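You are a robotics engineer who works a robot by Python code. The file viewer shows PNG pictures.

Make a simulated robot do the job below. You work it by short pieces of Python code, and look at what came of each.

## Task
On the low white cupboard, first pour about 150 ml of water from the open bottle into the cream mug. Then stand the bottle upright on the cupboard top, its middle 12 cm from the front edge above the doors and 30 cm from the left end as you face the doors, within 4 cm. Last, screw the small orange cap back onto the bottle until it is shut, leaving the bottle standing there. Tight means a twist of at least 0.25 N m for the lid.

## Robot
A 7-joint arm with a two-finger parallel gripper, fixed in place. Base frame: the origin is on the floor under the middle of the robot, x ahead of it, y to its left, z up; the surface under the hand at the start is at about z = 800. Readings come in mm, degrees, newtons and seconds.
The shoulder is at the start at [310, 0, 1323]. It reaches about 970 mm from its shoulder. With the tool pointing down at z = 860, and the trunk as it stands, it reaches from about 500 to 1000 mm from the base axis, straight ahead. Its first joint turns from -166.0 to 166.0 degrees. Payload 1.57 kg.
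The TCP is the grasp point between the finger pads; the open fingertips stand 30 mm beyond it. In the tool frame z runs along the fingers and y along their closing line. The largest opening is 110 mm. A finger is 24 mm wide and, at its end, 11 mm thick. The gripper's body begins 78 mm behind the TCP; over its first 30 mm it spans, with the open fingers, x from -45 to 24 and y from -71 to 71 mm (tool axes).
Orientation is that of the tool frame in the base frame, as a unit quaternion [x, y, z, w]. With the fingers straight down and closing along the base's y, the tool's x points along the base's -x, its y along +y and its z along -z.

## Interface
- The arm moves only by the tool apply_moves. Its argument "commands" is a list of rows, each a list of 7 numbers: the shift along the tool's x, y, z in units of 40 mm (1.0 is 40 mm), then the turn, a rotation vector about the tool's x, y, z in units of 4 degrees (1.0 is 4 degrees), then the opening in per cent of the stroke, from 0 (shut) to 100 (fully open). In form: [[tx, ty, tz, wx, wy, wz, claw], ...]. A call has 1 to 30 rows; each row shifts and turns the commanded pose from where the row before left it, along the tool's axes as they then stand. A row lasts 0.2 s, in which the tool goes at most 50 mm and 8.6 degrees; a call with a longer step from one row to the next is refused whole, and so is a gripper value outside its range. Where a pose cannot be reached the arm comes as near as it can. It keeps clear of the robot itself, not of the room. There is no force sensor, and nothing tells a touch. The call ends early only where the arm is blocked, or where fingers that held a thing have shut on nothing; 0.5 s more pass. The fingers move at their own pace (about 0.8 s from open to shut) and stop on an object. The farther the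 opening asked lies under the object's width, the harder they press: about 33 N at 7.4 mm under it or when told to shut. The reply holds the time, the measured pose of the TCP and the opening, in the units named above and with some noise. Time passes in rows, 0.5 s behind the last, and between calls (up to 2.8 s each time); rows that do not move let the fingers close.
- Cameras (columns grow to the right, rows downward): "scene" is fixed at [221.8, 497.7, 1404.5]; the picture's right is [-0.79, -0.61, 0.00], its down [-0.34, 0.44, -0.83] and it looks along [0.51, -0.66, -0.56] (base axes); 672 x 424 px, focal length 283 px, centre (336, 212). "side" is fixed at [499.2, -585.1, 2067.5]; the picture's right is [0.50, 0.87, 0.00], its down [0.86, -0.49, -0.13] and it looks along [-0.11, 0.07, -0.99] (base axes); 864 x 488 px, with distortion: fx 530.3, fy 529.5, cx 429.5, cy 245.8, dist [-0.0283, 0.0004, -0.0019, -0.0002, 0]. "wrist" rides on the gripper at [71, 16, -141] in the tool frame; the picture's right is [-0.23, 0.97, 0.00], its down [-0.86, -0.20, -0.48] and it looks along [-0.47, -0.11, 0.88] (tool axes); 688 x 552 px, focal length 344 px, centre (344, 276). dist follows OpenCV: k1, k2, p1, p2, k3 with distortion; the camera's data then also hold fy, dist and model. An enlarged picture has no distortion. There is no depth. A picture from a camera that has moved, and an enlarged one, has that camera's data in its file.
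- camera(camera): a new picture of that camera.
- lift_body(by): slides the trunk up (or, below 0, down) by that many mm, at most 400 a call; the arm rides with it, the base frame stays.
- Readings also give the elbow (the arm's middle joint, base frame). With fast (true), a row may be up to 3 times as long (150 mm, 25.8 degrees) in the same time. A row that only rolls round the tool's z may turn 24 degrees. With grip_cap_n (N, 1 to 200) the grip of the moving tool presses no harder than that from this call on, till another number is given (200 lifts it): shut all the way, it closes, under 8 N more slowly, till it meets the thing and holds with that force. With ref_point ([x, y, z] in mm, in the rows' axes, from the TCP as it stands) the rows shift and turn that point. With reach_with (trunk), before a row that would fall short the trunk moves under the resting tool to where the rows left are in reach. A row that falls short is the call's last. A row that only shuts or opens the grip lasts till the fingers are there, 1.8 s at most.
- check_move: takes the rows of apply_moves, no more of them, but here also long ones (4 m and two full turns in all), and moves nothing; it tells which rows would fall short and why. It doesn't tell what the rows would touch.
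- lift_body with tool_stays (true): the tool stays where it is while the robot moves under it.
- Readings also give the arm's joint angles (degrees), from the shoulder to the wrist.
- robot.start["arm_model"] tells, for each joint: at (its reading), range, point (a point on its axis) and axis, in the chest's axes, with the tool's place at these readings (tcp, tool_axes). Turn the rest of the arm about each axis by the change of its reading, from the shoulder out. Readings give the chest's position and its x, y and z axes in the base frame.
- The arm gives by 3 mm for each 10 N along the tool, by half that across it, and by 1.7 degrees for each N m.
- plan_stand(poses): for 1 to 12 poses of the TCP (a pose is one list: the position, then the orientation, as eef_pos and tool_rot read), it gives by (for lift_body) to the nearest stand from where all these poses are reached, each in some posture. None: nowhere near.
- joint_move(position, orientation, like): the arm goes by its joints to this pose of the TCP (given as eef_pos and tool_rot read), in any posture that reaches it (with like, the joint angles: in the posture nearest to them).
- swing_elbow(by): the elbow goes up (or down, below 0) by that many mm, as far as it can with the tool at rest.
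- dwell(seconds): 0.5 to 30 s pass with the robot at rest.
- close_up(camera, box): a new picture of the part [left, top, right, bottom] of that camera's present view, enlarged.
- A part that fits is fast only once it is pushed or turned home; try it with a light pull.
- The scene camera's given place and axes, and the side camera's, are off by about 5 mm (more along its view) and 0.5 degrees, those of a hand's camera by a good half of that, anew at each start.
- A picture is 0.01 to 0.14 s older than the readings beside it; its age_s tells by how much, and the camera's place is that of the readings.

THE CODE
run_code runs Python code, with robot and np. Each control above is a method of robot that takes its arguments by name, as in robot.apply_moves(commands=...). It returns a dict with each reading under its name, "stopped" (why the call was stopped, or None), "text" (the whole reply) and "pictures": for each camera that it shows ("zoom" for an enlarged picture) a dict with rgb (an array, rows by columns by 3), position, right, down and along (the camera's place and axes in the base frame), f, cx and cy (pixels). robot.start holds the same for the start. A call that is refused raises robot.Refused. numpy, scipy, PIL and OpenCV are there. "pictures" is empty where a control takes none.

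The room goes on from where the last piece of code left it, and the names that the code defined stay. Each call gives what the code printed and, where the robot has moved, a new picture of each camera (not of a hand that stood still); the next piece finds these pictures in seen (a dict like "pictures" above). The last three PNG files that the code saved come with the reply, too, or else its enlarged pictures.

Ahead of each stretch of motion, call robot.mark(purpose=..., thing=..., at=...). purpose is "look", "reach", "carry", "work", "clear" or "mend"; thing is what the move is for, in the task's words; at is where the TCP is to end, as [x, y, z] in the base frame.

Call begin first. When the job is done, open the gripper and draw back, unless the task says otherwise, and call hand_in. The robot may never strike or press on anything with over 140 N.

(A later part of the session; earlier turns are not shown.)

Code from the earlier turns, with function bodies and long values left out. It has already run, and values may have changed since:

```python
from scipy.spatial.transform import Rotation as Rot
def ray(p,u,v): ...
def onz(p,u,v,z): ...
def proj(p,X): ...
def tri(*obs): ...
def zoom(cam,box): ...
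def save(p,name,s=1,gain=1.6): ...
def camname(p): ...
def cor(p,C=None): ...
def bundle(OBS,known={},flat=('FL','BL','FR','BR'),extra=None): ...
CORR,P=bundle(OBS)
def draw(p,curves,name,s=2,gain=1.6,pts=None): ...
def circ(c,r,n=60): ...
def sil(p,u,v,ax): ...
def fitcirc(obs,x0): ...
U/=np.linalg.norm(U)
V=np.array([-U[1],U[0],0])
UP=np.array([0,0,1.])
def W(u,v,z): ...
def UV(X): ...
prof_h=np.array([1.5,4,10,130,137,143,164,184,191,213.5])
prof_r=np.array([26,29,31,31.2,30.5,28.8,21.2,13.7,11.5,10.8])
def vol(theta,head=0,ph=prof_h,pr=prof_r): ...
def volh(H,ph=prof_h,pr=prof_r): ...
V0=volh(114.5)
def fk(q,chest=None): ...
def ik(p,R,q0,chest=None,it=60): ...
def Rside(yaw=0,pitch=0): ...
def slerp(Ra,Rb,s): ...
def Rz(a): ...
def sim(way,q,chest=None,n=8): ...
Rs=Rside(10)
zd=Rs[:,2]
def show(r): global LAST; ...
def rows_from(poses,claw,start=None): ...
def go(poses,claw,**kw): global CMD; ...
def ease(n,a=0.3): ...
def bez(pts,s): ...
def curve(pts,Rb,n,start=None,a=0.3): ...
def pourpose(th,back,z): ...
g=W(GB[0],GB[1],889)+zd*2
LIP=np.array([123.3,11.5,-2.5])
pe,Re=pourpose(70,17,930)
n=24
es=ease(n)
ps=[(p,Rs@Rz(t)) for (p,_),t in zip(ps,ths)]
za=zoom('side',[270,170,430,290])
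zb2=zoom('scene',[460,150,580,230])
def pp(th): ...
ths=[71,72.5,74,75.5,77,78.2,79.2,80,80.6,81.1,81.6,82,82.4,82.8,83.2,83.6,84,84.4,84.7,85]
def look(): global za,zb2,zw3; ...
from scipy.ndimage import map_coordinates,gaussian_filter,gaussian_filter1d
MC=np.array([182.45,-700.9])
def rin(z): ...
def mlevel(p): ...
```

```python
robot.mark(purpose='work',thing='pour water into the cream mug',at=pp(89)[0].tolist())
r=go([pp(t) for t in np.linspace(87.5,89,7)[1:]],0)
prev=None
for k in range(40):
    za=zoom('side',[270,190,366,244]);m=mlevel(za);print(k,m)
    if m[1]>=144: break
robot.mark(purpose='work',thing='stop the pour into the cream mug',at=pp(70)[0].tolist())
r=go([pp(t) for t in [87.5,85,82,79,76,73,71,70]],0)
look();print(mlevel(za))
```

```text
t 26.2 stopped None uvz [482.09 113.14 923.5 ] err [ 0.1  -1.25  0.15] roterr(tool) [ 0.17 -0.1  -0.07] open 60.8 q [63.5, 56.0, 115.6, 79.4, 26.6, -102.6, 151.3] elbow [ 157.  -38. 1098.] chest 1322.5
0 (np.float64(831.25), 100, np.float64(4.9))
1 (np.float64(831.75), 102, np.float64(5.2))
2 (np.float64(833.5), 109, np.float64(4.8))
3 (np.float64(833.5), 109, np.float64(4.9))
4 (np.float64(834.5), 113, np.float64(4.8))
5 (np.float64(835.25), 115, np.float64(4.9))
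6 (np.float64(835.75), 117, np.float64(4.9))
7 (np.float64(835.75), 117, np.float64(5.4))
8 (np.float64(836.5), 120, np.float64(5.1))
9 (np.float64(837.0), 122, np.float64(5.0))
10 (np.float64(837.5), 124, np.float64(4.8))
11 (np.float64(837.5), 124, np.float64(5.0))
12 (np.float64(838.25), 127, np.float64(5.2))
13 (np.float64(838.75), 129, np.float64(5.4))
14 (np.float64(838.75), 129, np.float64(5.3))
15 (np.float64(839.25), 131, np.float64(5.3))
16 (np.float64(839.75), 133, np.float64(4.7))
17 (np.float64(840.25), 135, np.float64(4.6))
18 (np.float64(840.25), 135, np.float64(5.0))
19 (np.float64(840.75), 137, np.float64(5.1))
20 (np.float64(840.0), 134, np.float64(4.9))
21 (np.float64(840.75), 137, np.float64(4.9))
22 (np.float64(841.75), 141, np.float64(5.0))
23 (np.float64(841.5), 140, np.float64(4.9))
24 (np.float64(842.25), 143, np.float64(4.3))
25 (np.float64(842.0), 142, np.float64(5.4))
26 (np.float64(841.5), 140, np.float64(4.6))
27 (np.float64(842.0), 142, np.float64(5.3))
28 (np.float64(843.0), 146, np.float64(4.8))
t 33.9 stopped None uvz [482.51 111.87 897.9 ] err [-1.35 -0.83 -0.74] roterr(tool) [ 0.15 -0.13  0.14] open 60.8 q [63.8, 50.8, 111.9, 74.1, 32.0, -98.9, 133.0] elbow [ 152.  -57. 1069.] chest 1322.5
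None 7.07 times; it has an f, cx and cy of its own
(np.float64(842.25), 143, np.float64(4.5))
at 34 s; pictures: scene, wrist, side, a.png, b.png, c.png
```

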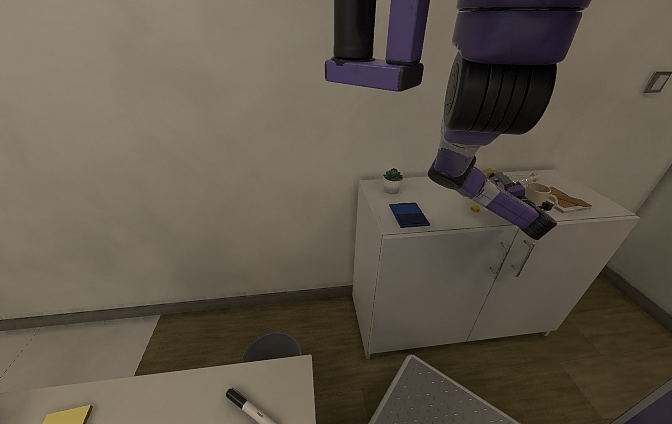

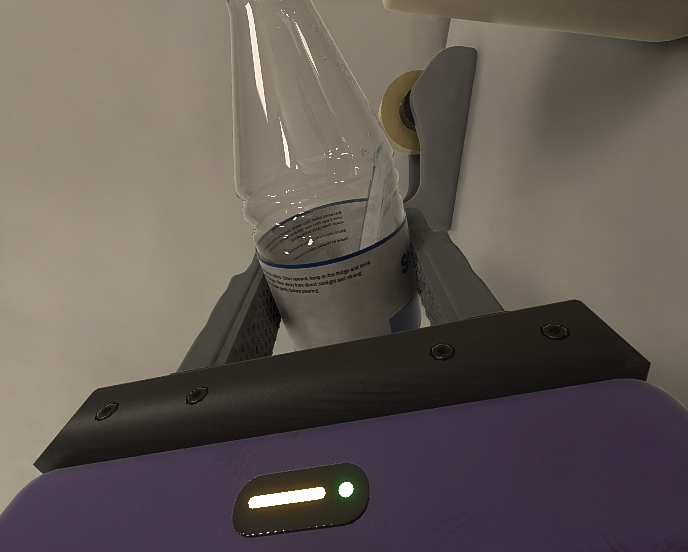

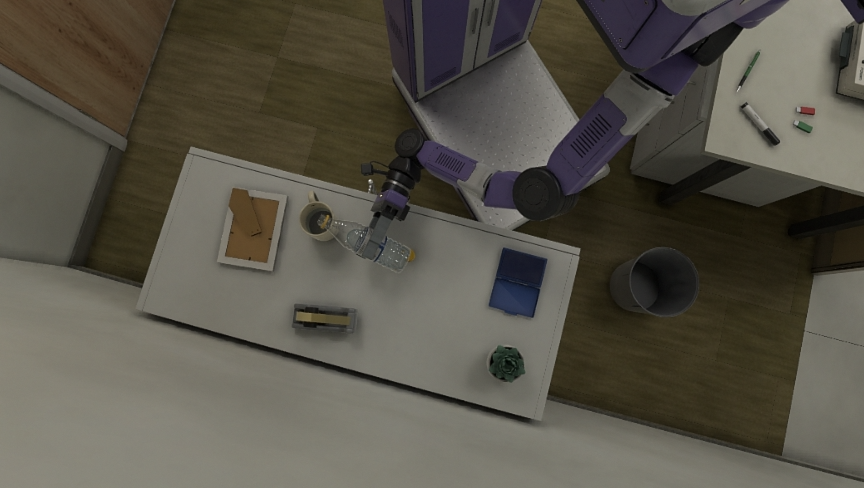

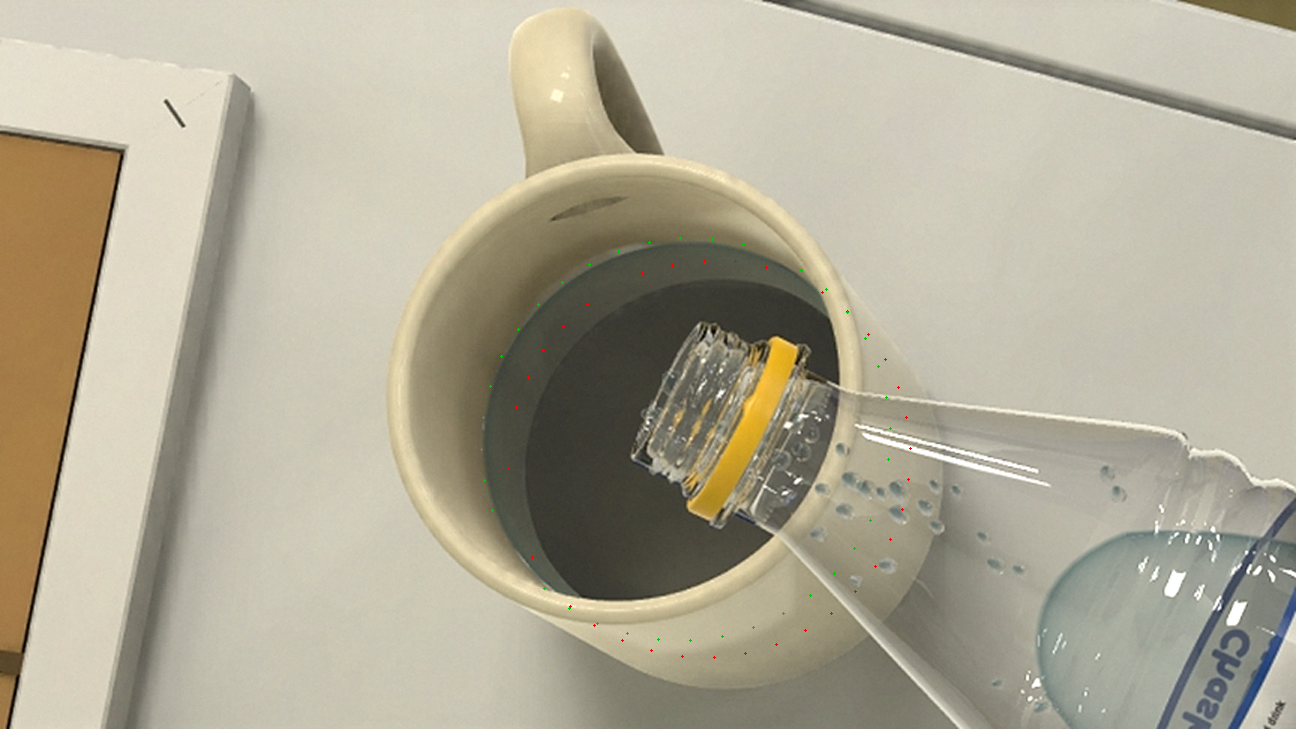

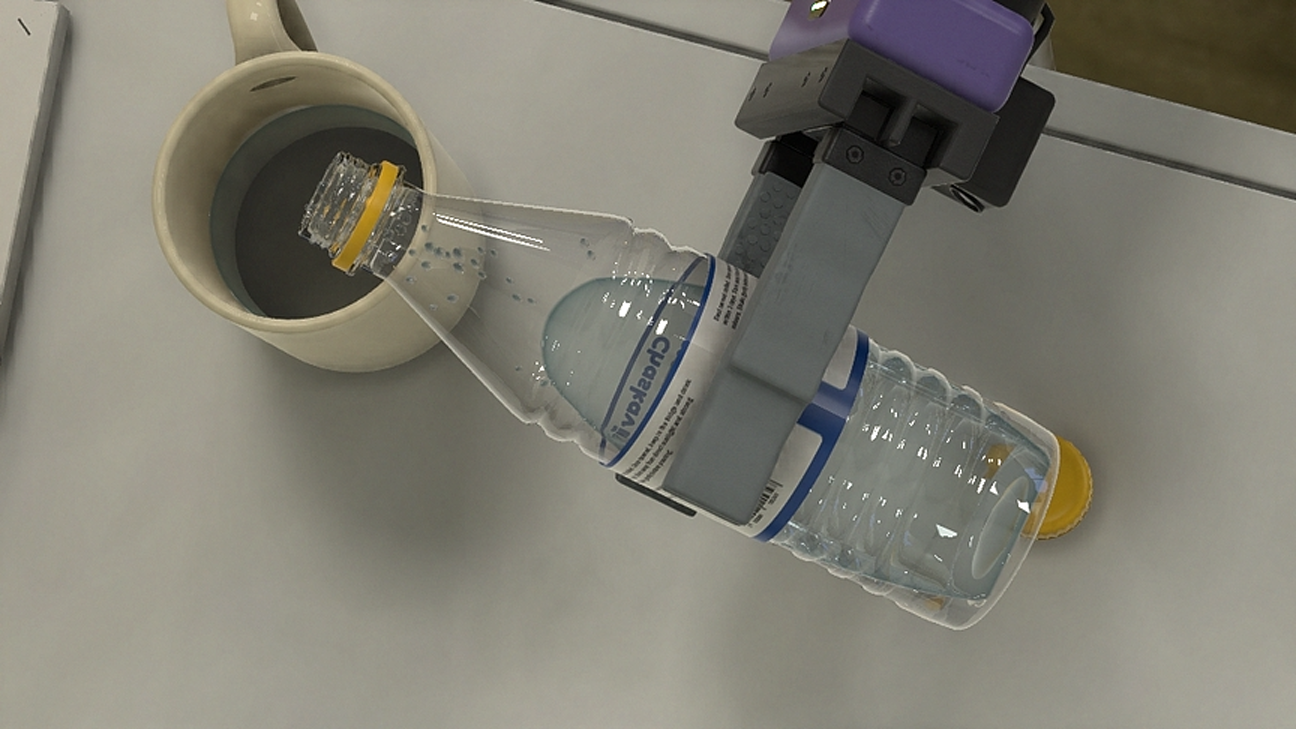

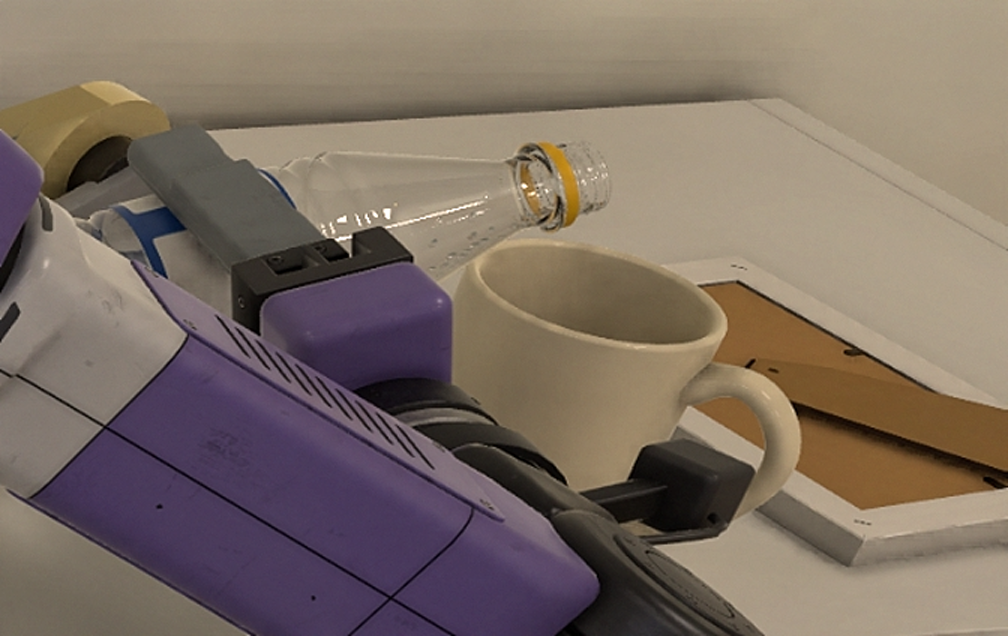

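```python
from scipy.optimize import brentq
Tm=np.array(LAST['eef_pos']);Rm=Rot.from_quat(LAST['tool_rot']).as_matrix()
th=np.degrees(np.arccos(Rm[2,0]));print(th)
def contour(Vrem):
    hd=brentq(lambda h:vol(th,h)-Vrem,-100,10);t=np.radians(th)
    h=np.linspace(2,200,200);rr=np.interp(h,prof_h,prof_r)
    lev=prof_h[-1]*np.cos(t)-prof_r[-1]*np.sin(t)+hd
    s=(lev-h*np.cos(t))/np.sin(t);ok=abs(s)<rr;w=np.sqrt(np.maximum(0,rr**2-s**2))
    return [Tm+Rm@[hh-90.2,-ss,-2.5+sg*ww] for hh,ss,ww in zip(h[ok],s[ok],w[ok]) for sg in (-1,1)]
zb2=zoom('side',[315,205,425,275])
draw(zb2,[contour(V0-x) for x in (130,150,170)],'a.png',1.6)
zw=zoom('wrist',[300,110,440,270]);draw(zw,[contour(V0-x) for x in (130,150,170)],'b.png',1.6,2.2)
print([mlevel(zoom('side',[270,190,366,244])) for _ in range(3)])
```

```text
70.13681605231685
[(np.float64(842.5), 144, np.float64(4.4)), (np.float64(842.25), 143, np.float64(4.4)), (np.float64(842.5), 144, np.float64(4.4))]
at 34 s; pictures: a.png, b.png
```

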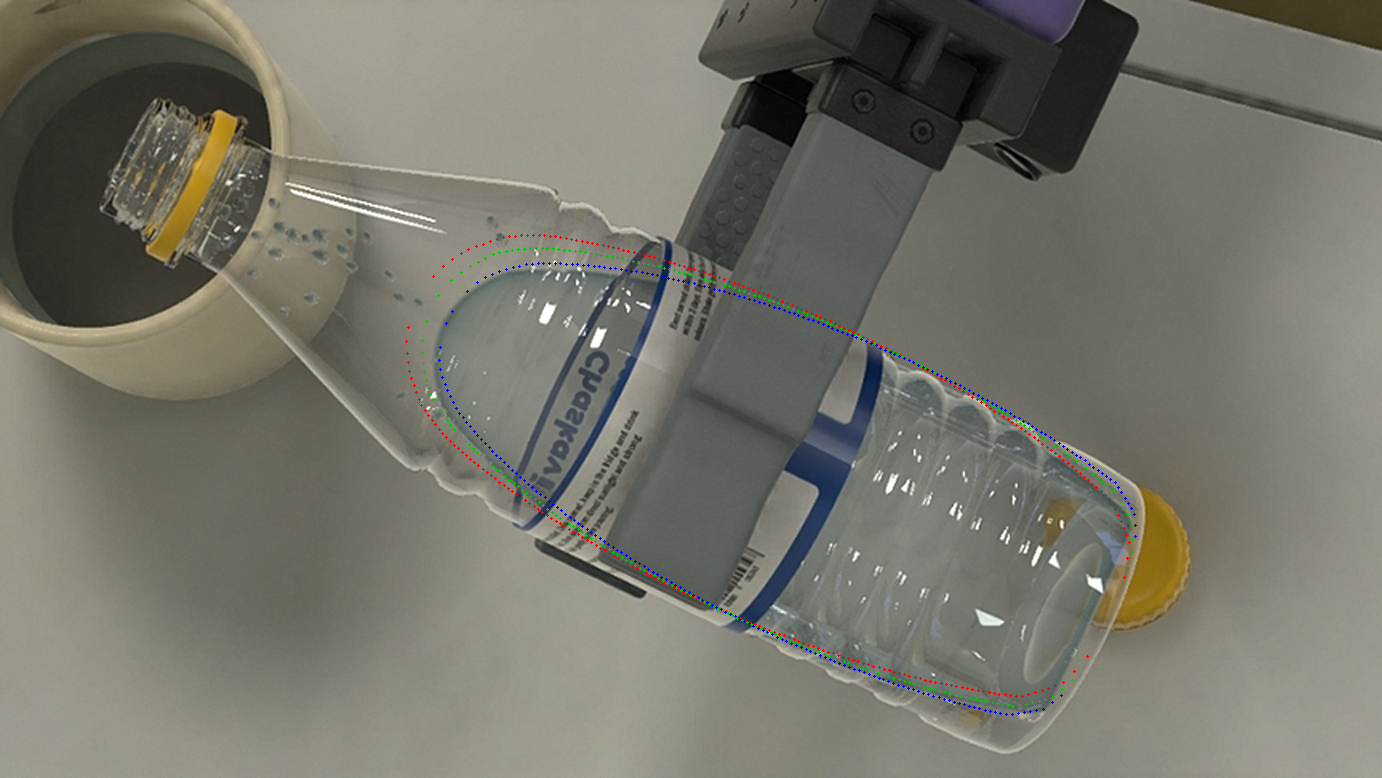

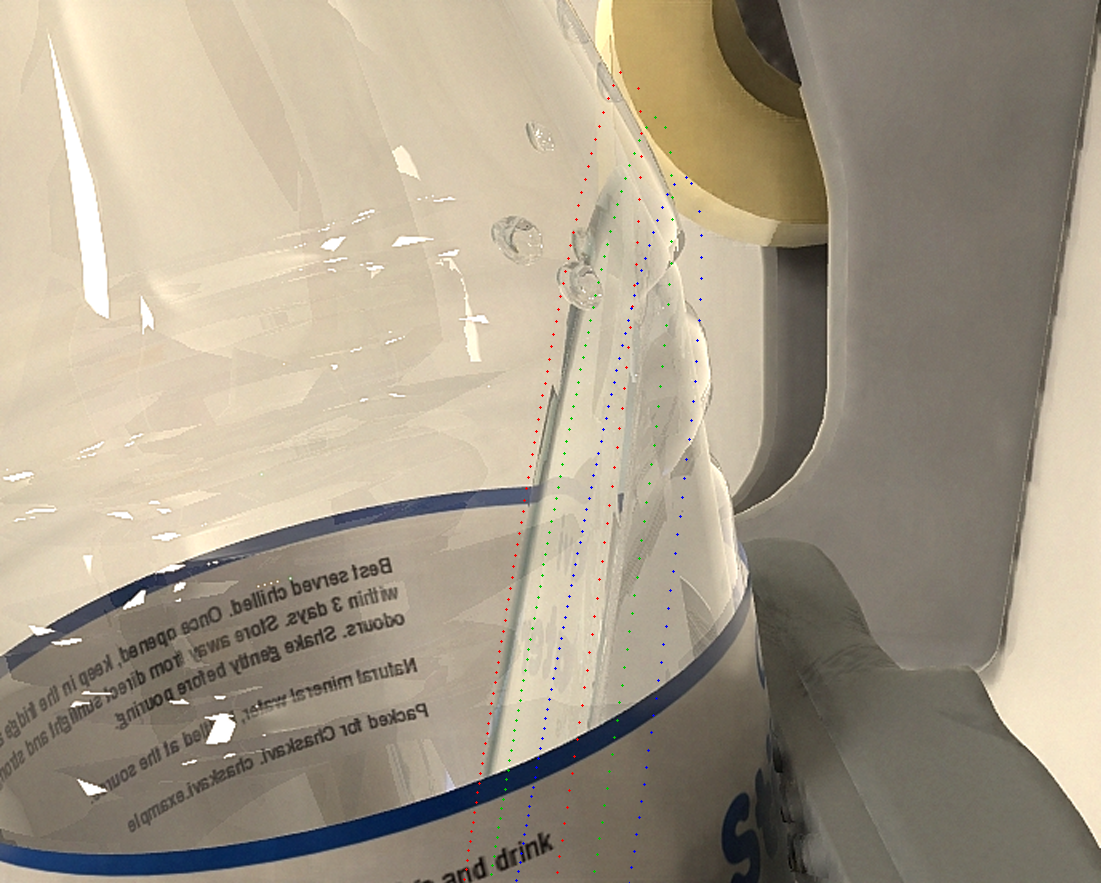

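```python
BT=W(294,113,0)
tgt=BT+zd*2.5+UP*888.6
robot.mark(purpose='carry',thing='bottle to its place on the cupboard top',at=tgt.tolist())
n=20
ps=curve([W(420,115,935),tgt+UP*70,tgt],Rs,n,a=0.35)
es=ease(n,0.35);x=np.clip(es/0.85,0,1);ths=70*(1-x)**1.25
ps=[(p,Rs@Rz(t)) for (p,_),t in zip(ps,ths)]
for (p,R),t in zip(ps,ths): print(UV(p).round(0),round(t),'low',UV(p+R@[-90,32,0]).round(0),'lip',UV(p+R@LIP).round(0))
r=go(ps,0)
zp=zoom('side',[390,215,520,305]);save(zp,'a.png',1.5)
```

```text
[480. 112. 899.] 69 low [408. 125. 838.] lip [597.  89. 932.]
[477. 112. 901.] 68 low [407. 125. 837.] lip [593.  89. 937.]
[472. 113. 904.] 65 low [405. 124. 837.] lip [586.  90. 946.]
[464. 113. 908.] 61 low [402. 124. 836.] lip [575.  91. 957.]
[454. 113. 912.] 56 low [398. 123. 835.] lip [561.  92. 971.]
[442. 114. 917.] 50 low [394. 122. 835.] lip [542.  93. 987.]
[427. 114. 922.] 43 low [389. 121. 835.] lip [ 519.   95. 1003.]
[411. 114. 926.] 36 low [384. 119. 835.] lip [ 492.   97. 1019.]
[395. 114. 930.] 30 low [379. 117. 836.] lip [ 464.  100. 1031.]
[378. 115. 932.] 23 low [373. 116. 837.] lip [ 436.  102. 1041.]
[362. 115. 934.] 17 low [366. 114. 838.] lip [ 407.  104. 1048.]
[345. 115. 933.] 11 low [359. 113. 839.] lip [ 379.  107. 1052.]
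[329. 115. 930.] 6 low [351. 111. 837.] lip [ 352.  109. 1052.]
[314. 115. 924.] 2 low [343. 110. 833.] lip [ 329.  110. 1047.]
[304. 115. 916.] 0 low [336. 110. 826.] lip [ 315.  111. 1039.]
[298. 115. 907.] 0 low [330. 110. 817.] lip [ 309.  111. 1031.]
[296. 115. 899.] 0 low [327. 110. 809.] lip [ 306.  111. 1023.]
[295. 115. 893.] 0 low [326. 110. 803.] lip [ 306.  111. 1017.]
[294. 115. 890.] 0 low [326. 110. 800.] lip [ 305.  111. 1013.]
[294. 115. 889.] 0 low [326. 110. 799.] lip [ 305.  111. 1012.]
t 38.3 stopped None uvz [295.   116.81 888.4 ] err [ 0.55 -1.35 -0.2 ] roterr(tool) [ 0.33 -0.07 -0.04] open 60.6 q [20.6, 45.2, 131.0, 99.2, 54.0, -93.2, 69.8] elbow [ -48.  -76. 1038.] chest 1322.8
at 38 s; pictures: scene, wrist, side, a.png
```

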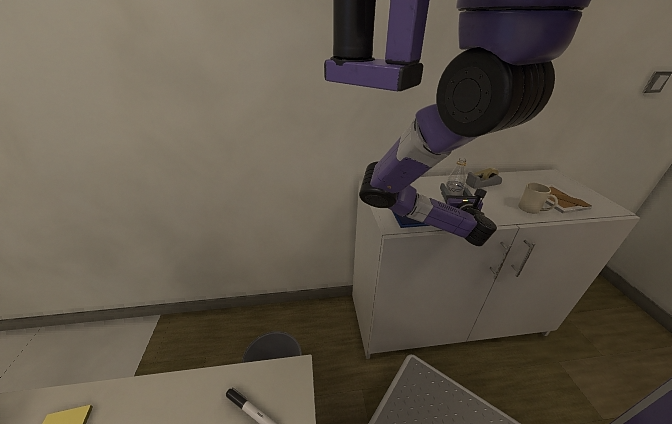

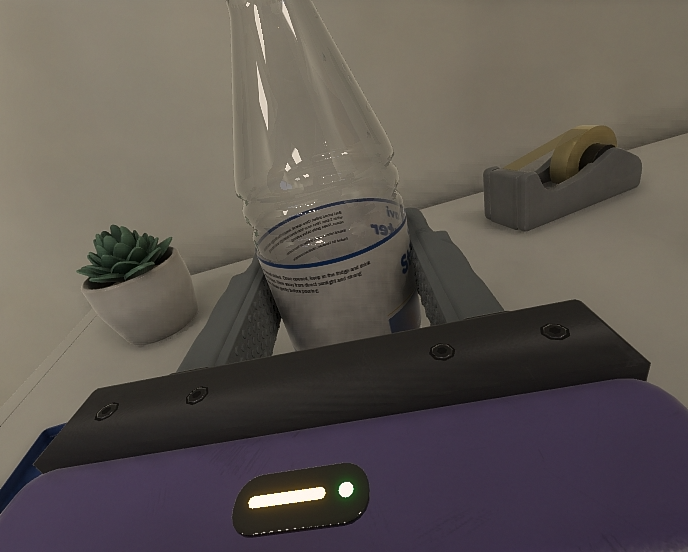

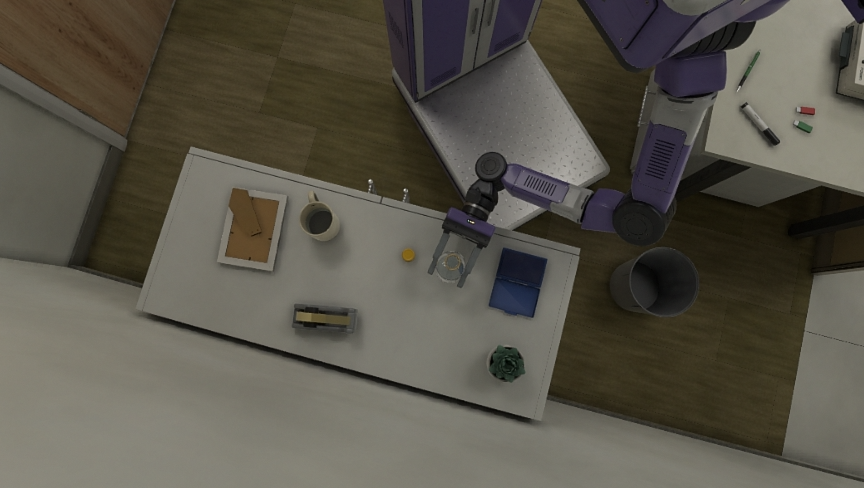

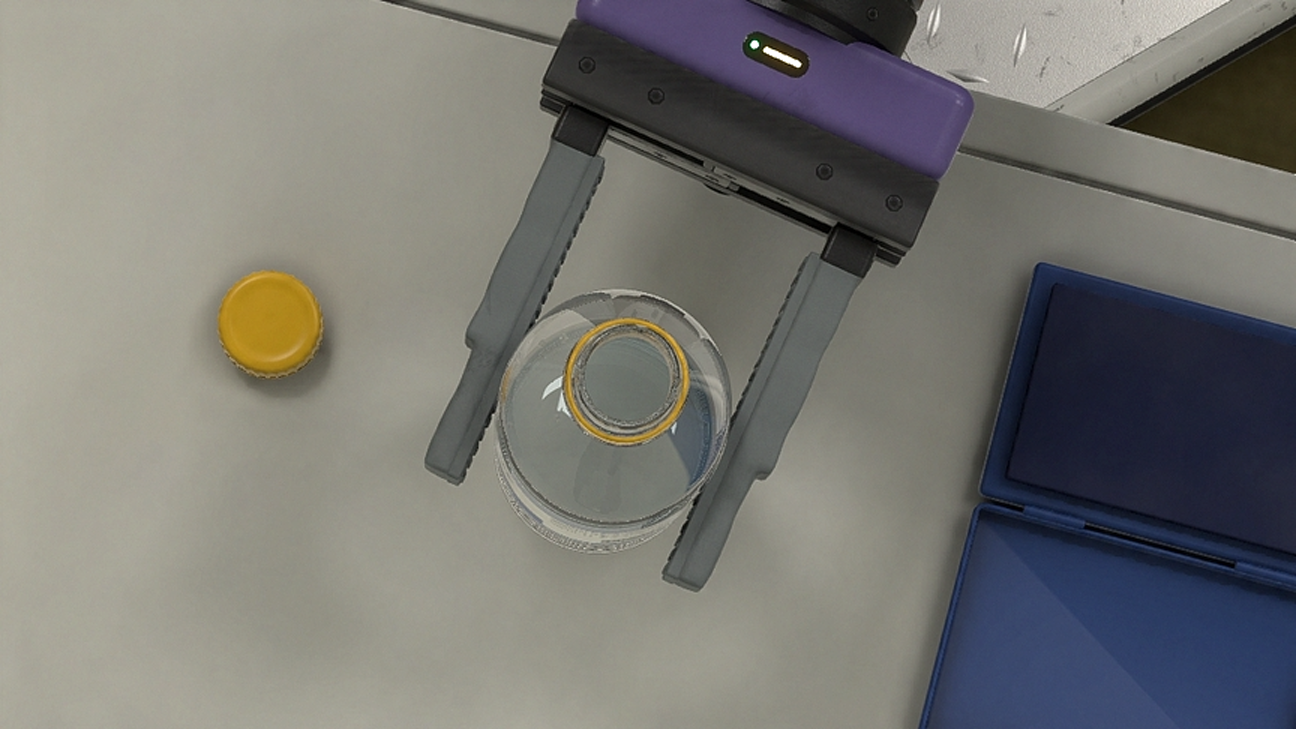

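```python
BM=onz(cor(zp),627/1.5,381/1.5,1000);print('bottle',UV(BM))
CP=onz(cor(zp),271/1.5,321/1.5,811);print('cap',UV(CP),UV(P['cap']))
def Rdown(az):
    x=np.cos(np.radians(az))*U+np.sin(np.radians(az))*V;z=-UP
    return np.stack([x,np.cross(z,x),z],1)
def box(a,b,n=5): return np.stack(np.meshgrid(*[np.linspace(i,j,n) for i,j in zip(a,b)]),-1).reshape(-1,3)
def gpts(op): return np.vstack([box([-12,op/2,-78],[12,op/2+17,30]),box([-12,-op/2-17,-78],[12,-op/2,30]),box([-24,-66,-130],[24,66,-78],7),box([-46,-22,-135],[-24,22,-85]),box([55,-5,-170],[95,37,-135]),box([-38,-38,-280],[38,38,-130])])
def bdist(X):
    rho=np.linalg.norm(X[:,:2]-BM[:2],axis=1);zs=np.linspace(799,1012,40);rs=np.interp(zs,[799,937,985,1012],[32,32,16,16])
    return np.sqrt(np.maximum(0,rho[:,None]-rs)**2+(X[:,2:3]-zs)**2).min()
def clear(q,op=70):
    p,R,pts,_=fk(q);X=p+gpts(op)@R.T
    fa=np.linspace(pts[4],pts[5],10)
    return UV(p).round(0),round(bdist(X)),round(bdist(fa)-50),round(X[:,2].min())
qn=np.array(LAST['joint angles'])
ret=tgt-zd*85+UP*45
print(robot.check_move(commands=rows_from([(ret,Rs)],85))['text'])
qr=sim([(tgt,Rs),(ret,Rs)],qn)
for az in (-10,0):
  Rc=Rdown(az);pc=CP*[1,1,0]+UP*900+U*15
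  for like in ([45,80,110,100,-70,-60,-160],[35,65,110,100,-60,-70,-160],[50,85,115,100,110,55,10]):
    q,e=ik(pc,Rc,like);print(az,q.round(0),e,UV(fk(q)[2][3]).round(0))
    for s in np.linspace(0,1,9): print('   ',clear(qr+s*(q-qr)))
    sim([(pc,Rc),(CP*[1,1,0]+UP*831,Rc),(CP*[1,1,0]+UP*1060,Rc),(BM*[1,1,0]+UP*1040,Rc)],q)
```

```text
bottle [ 295.08  114.09 1000.  ]
cap [398.72 103.56 811.  ] [399.09 103.81 810.94]
every row is in reach
[280.  32. 934.] [  17.   45.  139.  114.   59. -105.   78.] 0.0 elbow [ -64.  -85. 1034.]
-10 [  50.   81.  107.   81.  -84.  -72. -168.] 1.3719755503390505e-05 [  95.   53. 1253.]
    (array([280.,  32., 934.]), 32, 234, 888)
    (array([277.,  75., 882.]), 0, 192, 846)
    (array([268., 113., 843.]), 0, 146, 789)
    (array([260., 141., 817.]), 0, 98, 756)
    (array([259., 157., 805.]), 0, 57, 745)
    (array([272., 161., 807.]), 0, 24, 754)
    (array([301., 152., 822.]), 0, 11, 782)
    (array([350., 132., 852.]), 0, 50, 818)
    (array([414., 104., 900.]), 54, 107, 870)
[399. 104. 831.] [  50.   75.  111.   76.  -80.  -67. -166.] 0.0 elbow [  94.   43. 1214.]
[ 399.  104. 1060.] [  44.   94.   98.   91.  -94.  -82. -170.] 0.0 elbow [  63.   63. 1346.]
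[ 295.  114. 1040.] [  30.   94.  100.  103.  -92.  -80. -167.] 0.0 elbow [ -36.   59. 1342.]
-10 [  48.   72.   96.   81.  -73.  -82. -166.] 5.6577987239288404e-05 [  84.   41. 1202.]
    (array([280.,  32., 934.]), 32, 234, 888)
    (array([277.,  77., 891.]), 0, 190, 854)
    (array([271., 116., 859.]), 0, 144, 804)
    (array([267., 144., 836.]), 0, 99, 775)
    (array([269., 160., 824.]), 0, 62, 764)
    (array([284., 163., 822.]), 0, 28, 770)
    (array([313., 154., 833.]), 0, 19, 795)
    (array([357., 133., 858.]), 0, 50, 822)
    (array([414., 104., 900.]), 54, 95, 870)
[399. 104. 831.] [  47.   67.   99.   76.  -69.  -76. -163.] 0.0 elbow [  80.   28. 1168.]
[ 399.  104. 1060.] [  44.   84.   86.   91.  -84.  -94. -169.] 0.0 elbow [  61.   62. 1285.]
[ 295.  114. 1040.] [  29.   82.   89.  103.  -82.  -93. -166.] 0.0 elbow [ -40.   55. 1270.]
-10 [ 51.  86. 114.  81.  90.  66.  12.] 6.426500572904046e-05 [ 106.   55. 1281.]
    (array([280.,  32., 934.]), 32, 234, 888)
    (array([368.,  44., 945.]), 17, 193, 885)
    (array([443.,  31., 945.]), 57, 147, 888)
    (array([495.,   6., 928.]), 67, 99, 886)
    (array([517., -14., 899.]), 62, 55, 876)
    (array([513., -16., 868.]), 25, 22, 842)
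    (array([488.,   7., 850.]), 15, 6, 817)
    (array([452.,  51., 858.]), 53, 48, 822)
    (array([414., 104., 900.]), 54, 112, 870)
[399. 104. 831.] [ 52.  80. 117.  76.  94.  61.  14.] 0.0 elbow [ 106.   47. 1239.]
[ 399.  104. 1060.] [ 46. 100. 104.  91.  80.  76.  11.] 0.0 elbow [  70.   59. 1379.]
[ 295.  114. 1040.] [ 31. 100. 106. 103.  83.  72.  13.] 0.0 elbow [ -26.   57. 1382.]
0 [  47.   68.   90.   81.  -68.  -86. -172.] 0.03592486089141338 [  83.   33. 1180.]
    (array([280.,  32., 934.]), 32, 234, 888)
    (array([277.,  78., 895.]), 0, 189, 857)
    (array([272., 117., 865.]), 0, 144, 809)
    (array([270., 145., 844.]), 0, 100, 783)
    (array([274., 161., 832.]), 0, 65, 772)
    (array([289., 164., 830.]), 0, 31, 780)
    (array([318., 154., 838.]), 0, 22, 803)
    (array([360., 133., 861.]), 1, 48, 823)
    (array([414., 104., 900.]), 54, 88, 870)
[399. 104. 831.] [  47.   60.   90.   76.  -60.  -83. -169.] 0.002 elbow [  76.   10. 1132.]
[ 399.  104. 1060.] [  50.   64.   62.   91.  -62. -115. -172.] 0.01 elbow [  92.   29. 1175.]
[ 295.  114. 1040.] [  33.   62.   68.  103.  -64. -115. -170.] 0.01 elbow [  -7.   24. 1155.]
0 [  48.   64.   86.   81.  -64.  -90. -172.] 0.005827053259685057 [  83.   24. 1161.]
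    (array([280.,  32., 934.]), 32, 234, 888)
    (array([278.,  79., 899.]), 0, 189, 860)
    (array([274., 117., 872.]), 0, 143, 815)
    (array([273., 145., 852.]), 0, 101, 791)
    (array([278., 161., 840.]), 0, 68, 780)
    (array([294., 164., 837.]), 0, 34, 787)
    (array([322., 154., 843.]), 0, 26, 809)
    (array([363., 133., 863.]), 0, 47, 826)
    (array([414., 104., 900.]), 54, 82, 870)
[399. 104. 831.] [  47.   59.   89.   76.  -60.  -84. -169.] 0.0 elbow [  76.    9. 1130.]
[ 399.  104. 1060.] [  50.   64.   62.   91.  -62. -115. -172.] 0.01 elbow [  92.   29. 1175.]
[ 295.  114. 1040.] [  33.   62.   68.  103.  -64. -115. -170.] 0.01 elbow [  -7.   24. 1155.]
0 [ 51.  85. 112.  81.  92.  67.   2.] 3.438087121024912e-05 [ 104.   54. 1275.]
    (array([280.,  32., 934.]), 32, 234, 888)
    (array([369.,  44., 946.]), 18, 193, 884)
    (array([445.,  31., 947.]), 58, 147, 887)
    (array([496.,   5., 931.]), 70, 99, 888)
    (array([520., -15., 902.]), 66, 55, 878)
    (array([515., -17., 870.]), 28, 22, 840)
    (array([490.,   6., 851.]), 14, 7, 814)
    (array([454.,  50., 858.]), 52, 49, 820)
    (array([414., 104., 900.]), 54, 111, 870)
[399. 104. 831.] [ 51.  79. 116.  76.  95.  62.   4.] 0.0 elbow [ 104.   47. 1234.]
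[ 399.  104. 1060.] [ 45.  99. 103.  91.  81.  77.   1.] 0.0 elbow [  68.   60. 1373.]
[ 295.  114. 1040.] [ 31.  99. 105. 103.  84.  74.   3.] 0.0 elbow [ -28.   57. 1374.]
at 38 s; pictures: scene, wrist, side
```

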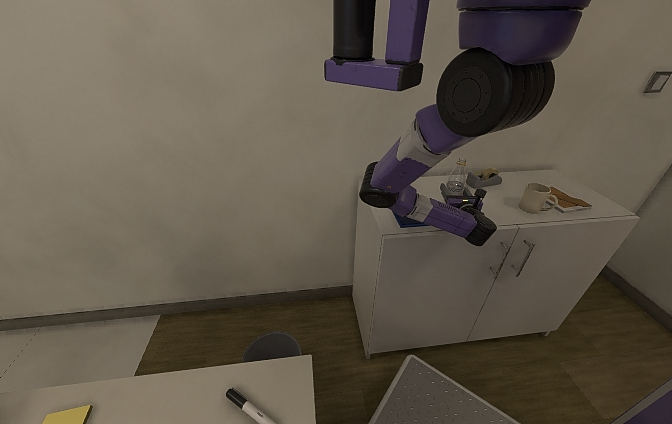

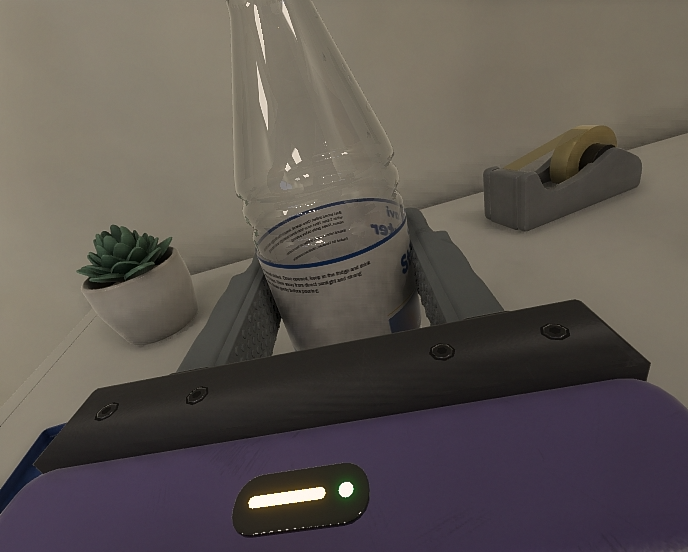

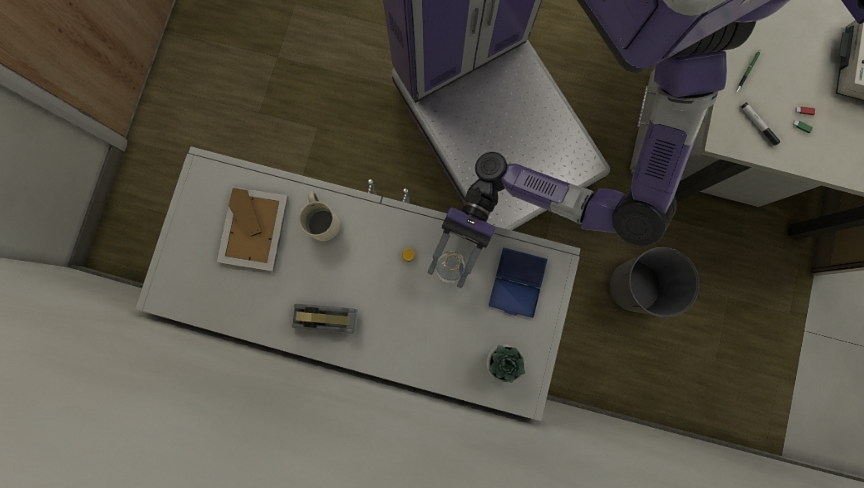

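```python
ret=tgt-zd*100+UP*100
print(robot.check_move(commands=rows_from([(tgt-zd*60+UP*25,Rs),(ret,Rs)],85))['text'])
qr=sim([(tgt,Rs),(ret,Rs)],qn)
for az,like,pcuv in [(0,[50,85,115,100,110,55,10],(410,100,975)),(0,[50,85,115,100,110,55,10],(410,100,940)),(150,[50,85,115,100,110,55,-150],(410,100,960)),(165,[50,85,115,100,110,55,-150],(410,100,960))]:
    Rc=Rdown(az);pc=W(*pcuv)
    q,e=ik(pc,Rc,like);print(az,q.round(0),e,UV(fk(q)[2][3]).round(0))
    for s in np.linspace(0,1,13): print('   ',clear(qr+s*(q-qr),60))
    qq=sim([(pc,Rc),(CP*[1,1,0]+UP*831,Rc)],q);print(clear(qq,55))
    sim([(CP*[1,1,0]+UP*831,Rc),(CP*[1,1,0]+UP*1060,Rc),(BM*[1,1,0]+UP*1040,Rc)],qq)
```

```text
every row is in reach
[277.  17. 989.] [  18.   47.  138.  124.   59. -109.   86.] 0.0 elbow [ -68.  -76. 1043.]
0 [ 48.  92. 109.  87.  87.  72.   0.] 6.329453529798934e-07 [  89.   60. 1323.]
    (array([277.,  17., 989.]), 53, 247, 943)
    (array([ 340.,   29., 1004.]), 25, 221, 938)
    (array([ 398.,   26., 1015.]), 72, 192, 933)
    (array([ 448.,   13., 1017.]), 83, 162, 936)
    (array([ 487.,   -6., 1010.]), 90, 131, 946)
    (array([513., -24., 994.]), 96, 103, 950)
    (array([526., -36., 973.]), 80, 71, 942)
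    (array([526., -38., 949.]), 55, 46, 925)
    (array([514., -28., 929.]), 36, 39, 898)
    (array([494.,  -6., 918.]), 52, 55, 882)
    (array([469.,  25., 920.]), 70, 88, 882)
    (array([440.,  63., 939.]), 67, 130, 902)
    (array([410., 100., 975.]), 71, 177, 945)
[399. 104. 831.] [ 51.  79. 116.  76.  95.  62.   4.] 0.0 elbow [ 104.   47. 1235.]
(array([399., 104., 831.]), 26, 46, 801)
[ 399.  104. 1060.] [ 45.  99. 103.  91.  81.  77.   1.] 0.0 elbow [  69.   60. 1374.]
[ 295.  114. 1040.] [ 31.  99. 105. 103.  84.  74.   3.] 0.0 elbow [ -28.   57. 1375.]
0 [ 49.  89. 110.  85.  90.  70.   1.] 6.249264419215934e-05 [  93.   59. 1301.]
    (array([277.,  17., 989.]), 53, 247, 943)
    (array([ 340.,   27., 1003.]), 26, 222, 937)
    (array([ 398.,   23., 1012.]), 74, 194, 930)
    (array([ 448.,    8., 1012.]), 85, 164, 930)
    (array([ 488.,  -11., 1003.]), 93, 134, 938)
    (array([514., -30., 984.]), 98, 106, 940)
    (array([526., -43., 959.]), 83, 77, 929)
    (array([526., -45., 933.]), 60, 48, 909)
    (array([515., -35., 909.]), 34, 32, 879)
    (array([495., -12., 894.]), 39, 39, 859)
    (array([469.,  21., 893.]), 59, 65, 855)
    (array([440.,  60., 907.]), 60, 102, 871)
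    (array([410., 100., 940.]), 55, 145, 910)
[399. 104. 831.] [ 51.  79. 116.  76.  95.  62.   4.] 0.0 elbow [ 104.   47. 1234.]
(array([399., 104., 831.]), 26, 46, 801)
[ 399.  104. 1060.] [ 45.  99. 103.  91.  81.  77.   1.] 0.0 elbow [  68.   60. 1373.]
[ 295.  114. 1040.] [ 31.  99. 105. 103.  84.  74.   3.] 0.0 elbow [ -28.   57. 1374.]
150 [  49.   91.  111.   86.   87.   70. -150.] 6.51087988787194e-07 [  92.   60. 1319.]
    (array([277.,  17., 989.]), 53, 247, 943)
    (array([ 339.,   28., 1003.]), 25, 221, 930)
    (array([ 397.,   25., 1012.]), 73, 193, 920)
    (array([ 447.,   11., 1013.]), 83, 163, 919)
    (array([ 486.,   -8., 1005.]), 92, 133, 927)
    (array([512., -26., 987.]), 73, 104, 920)
    (array([524., -38., 964.]), 71, 73, 910)
    (array([524., -40., 940.]), 57, 46, 885)
    (array([513., -30., 919.]), 38, 35, 862)
    (array([493.,  -8., 906.]), 45, 46, 853)
    (array([467.,  24., 907.]), 52, 77, 862)
    (array([439.,  62., 925.]), 47, 118, 889)
    (array([410., 100., 960.]), 63, 164, 930)
[399. 104. 831.] [  52.   80.  117.   76.   94.   61. -146.] 0.0 elbow [ 106.   47. 1239.]
(array([399., 104., 831.]), 15, 47, 801)
[ 399.  104. 1060.] [  46.  100.  104.   91.   80.   76. -149.] 0.0 elbow [  70.   59. 1379.]
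[ 295.  114. 1040.] [  31.  100.  106.  103.   83.   72. -147.] 0.0 elbow [ -26.   57. 1382.]
165 [  49.   90.  109.   86.   89.   71. -165.] 7.787885309506645e-05 [  89.   60. 1311.]
    (array([277.,  17., 989.]), 53, 247, 943)
    (array([ 340.,   28., 1004.]), 25, 221, 930)
    (array([ 398.,   25., 1014.]), 74, 193, 920)
    (array([ 449.,   11., 1016.]), 85, 163, 920)
    (array([ 488.,   -9., 1008.]), 91, 133, 928)
    (array([514., -27., 992.]), 69, 104, 923)
    (array([527., -40., 969.]), 71, 73, 915)
    (array([527., -42., 944.]), 60, 47, 888)
    (array([515., -32., 922.]), 45, 37, 866)
    (array([495.,  -9., 909.]), 51, 48, 858)
    (array([469.,  23., 909.]), 35, 78, 867)
    (array([440.,  61., 925.]), 31, 118, 892)
    (array([410., 100., 960.]), 72, 163, 930)
[399. 104. 831.] [  51.   79.  116.   76.   96.   63. -161.] 0.0 elbow [ 103.   47. 1232.]
(array([399., 104., 831.]), 0, 46, 801)
[ 399.  104. 1060.] [  45.   98.  102.   91.   82.   78. -164.] 0.0 elbow [  68.   60. 1370.]
[ 295.  114. 1040.] [  31.   98.  104.  103.   85.   74. -162.] 0.0 elbow [ -29.   58. 1371.]
at 38 s; pictures: scene, wrist, side
```

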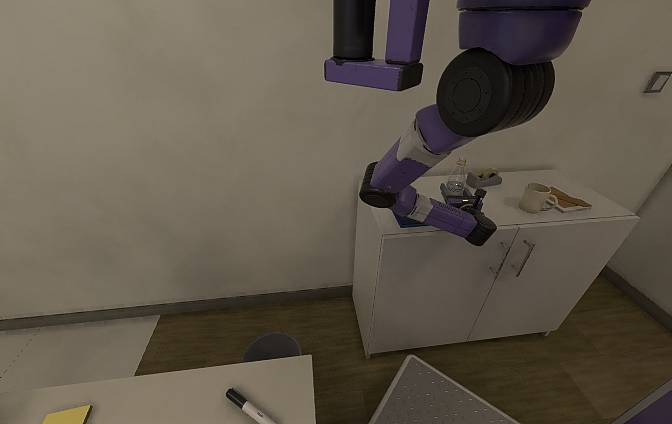

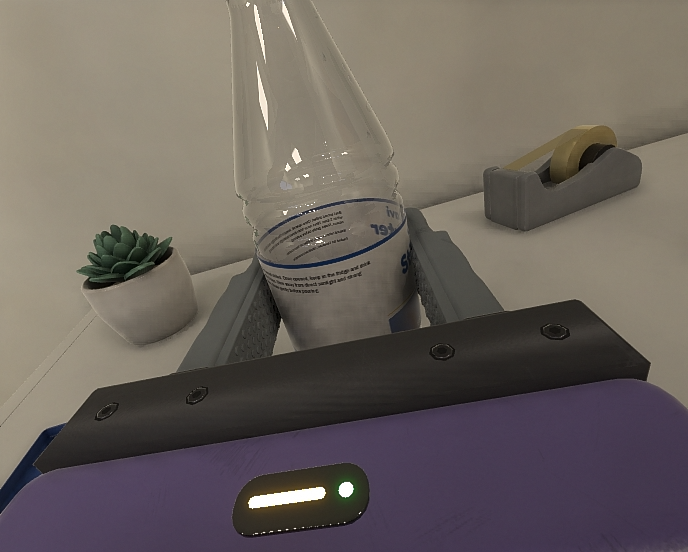

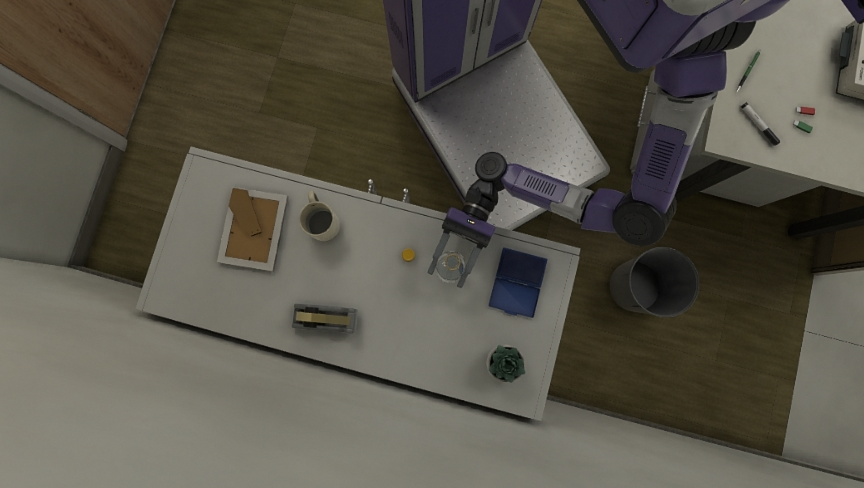

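```python
ret=W(288,0,975)
ps=[(tgt,Rs)]*2+curve([tgt-zd*85+UP*10,ret],Rs,8)
print(robot.check_move(commands=rows_from(ps,82))['text'])
robot.mark(purpose='clear',thing='bottle',at=ret.tolist())
r=go(ps,[82]*8+[65,52])
qr=np.array(r['joint angles'])
Rc=Rdown(0);pc=W(408,100,1000)
qc,e=ik(pc,Rc,[50,85,115,100,110,55,10]);print(qc)
for s in np.linspace(0,1,25): print('   ',clear(qr+s*(qc-qr),57))
zl=zoom('wrist',[200,100,500,350]);draw(zl,[circ([*BM[:2],z],r_) for z,r_ in [(863,31.2),(911,32),(1012.2,12.4)]],'a.png')
zl2=zoom('scene',[410,150,510,215]);draw(zl2,[circ([*BM[:2],z],r_) for z,r_ in [(863,31.2),(1012.2,12.4)]],'b.png')
```

```text
every row is in reach
t 41.8 stopped None uvz [287.67  -0.13 974.6 ] err [ 0.14  0.33 -0.4 ] roterr(tool) [ 0.04 -0.11  0.03] open 57.6 q [10.4, 38.7, 139.6, 122.0, 66.1, -102.2, 90.6] elbow [ -74. -125. 1009.] chest 1322.5
[ 47.67  93.91 107.18  88.27  85.32  73.02   0.23]
    (array([289.,  -0., 976.]), 59, 267, 930)
    (array([316.,   8., 983.]), 42, 252, 930)
    (array([344.,  13., 990.]), 37, 237, 923)
    (array([370.,  15., 994.]), 54, 222, 919)
    (array([396.,  13., 997.]), 77, 205, 917)
    (array([419.,  10., 997.]), 80, 188, 917)
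    (array([441.,   4., 996.]), 81, 171, 919)
    (array([459.,  -3., 992.]), 84, 153, 922)
    (array([475., -10., 987.]), 83, 136, 928)
    (array([488., -17., 979.]), 81, 118, 930)
    (array([497., -24., 970.]), 80, 101, 928)
    (array([504., -29., 961.]), 81, 86, 926)
    (array([507., -31., 951.]), 70, 72, 924)
    (array([508., -32., 941.]), 60, 54, 919)
    (array([505., -30., 932.]), 49, 39, 907)
    (array([501., -25., 924.]), 34, 29, 896)
    (array([494., -18., 918.]), 24, 27, 887)
    (array([486.,  -8., 915.]), 30, 34, 881)
    (array([476.,   4., 915.]), 39, 48, 879)
    (array([465.,  19., 919.]), 52, 68, 882)
    (array([454.,  34., 927.]), 57, 91, 889)
    (array([442.,  51., 939.]), 61, 116, 901)
    (array([431.,  68., 955.]), 62, 143, 919)
    (array([419.,  84., 975.]), 69, 171, 942)
    (array([ 408.,  100., 1000.]), 77, 200, 970)
at 42 s; pictures: scene, wrist, side, a.png, b.png
```

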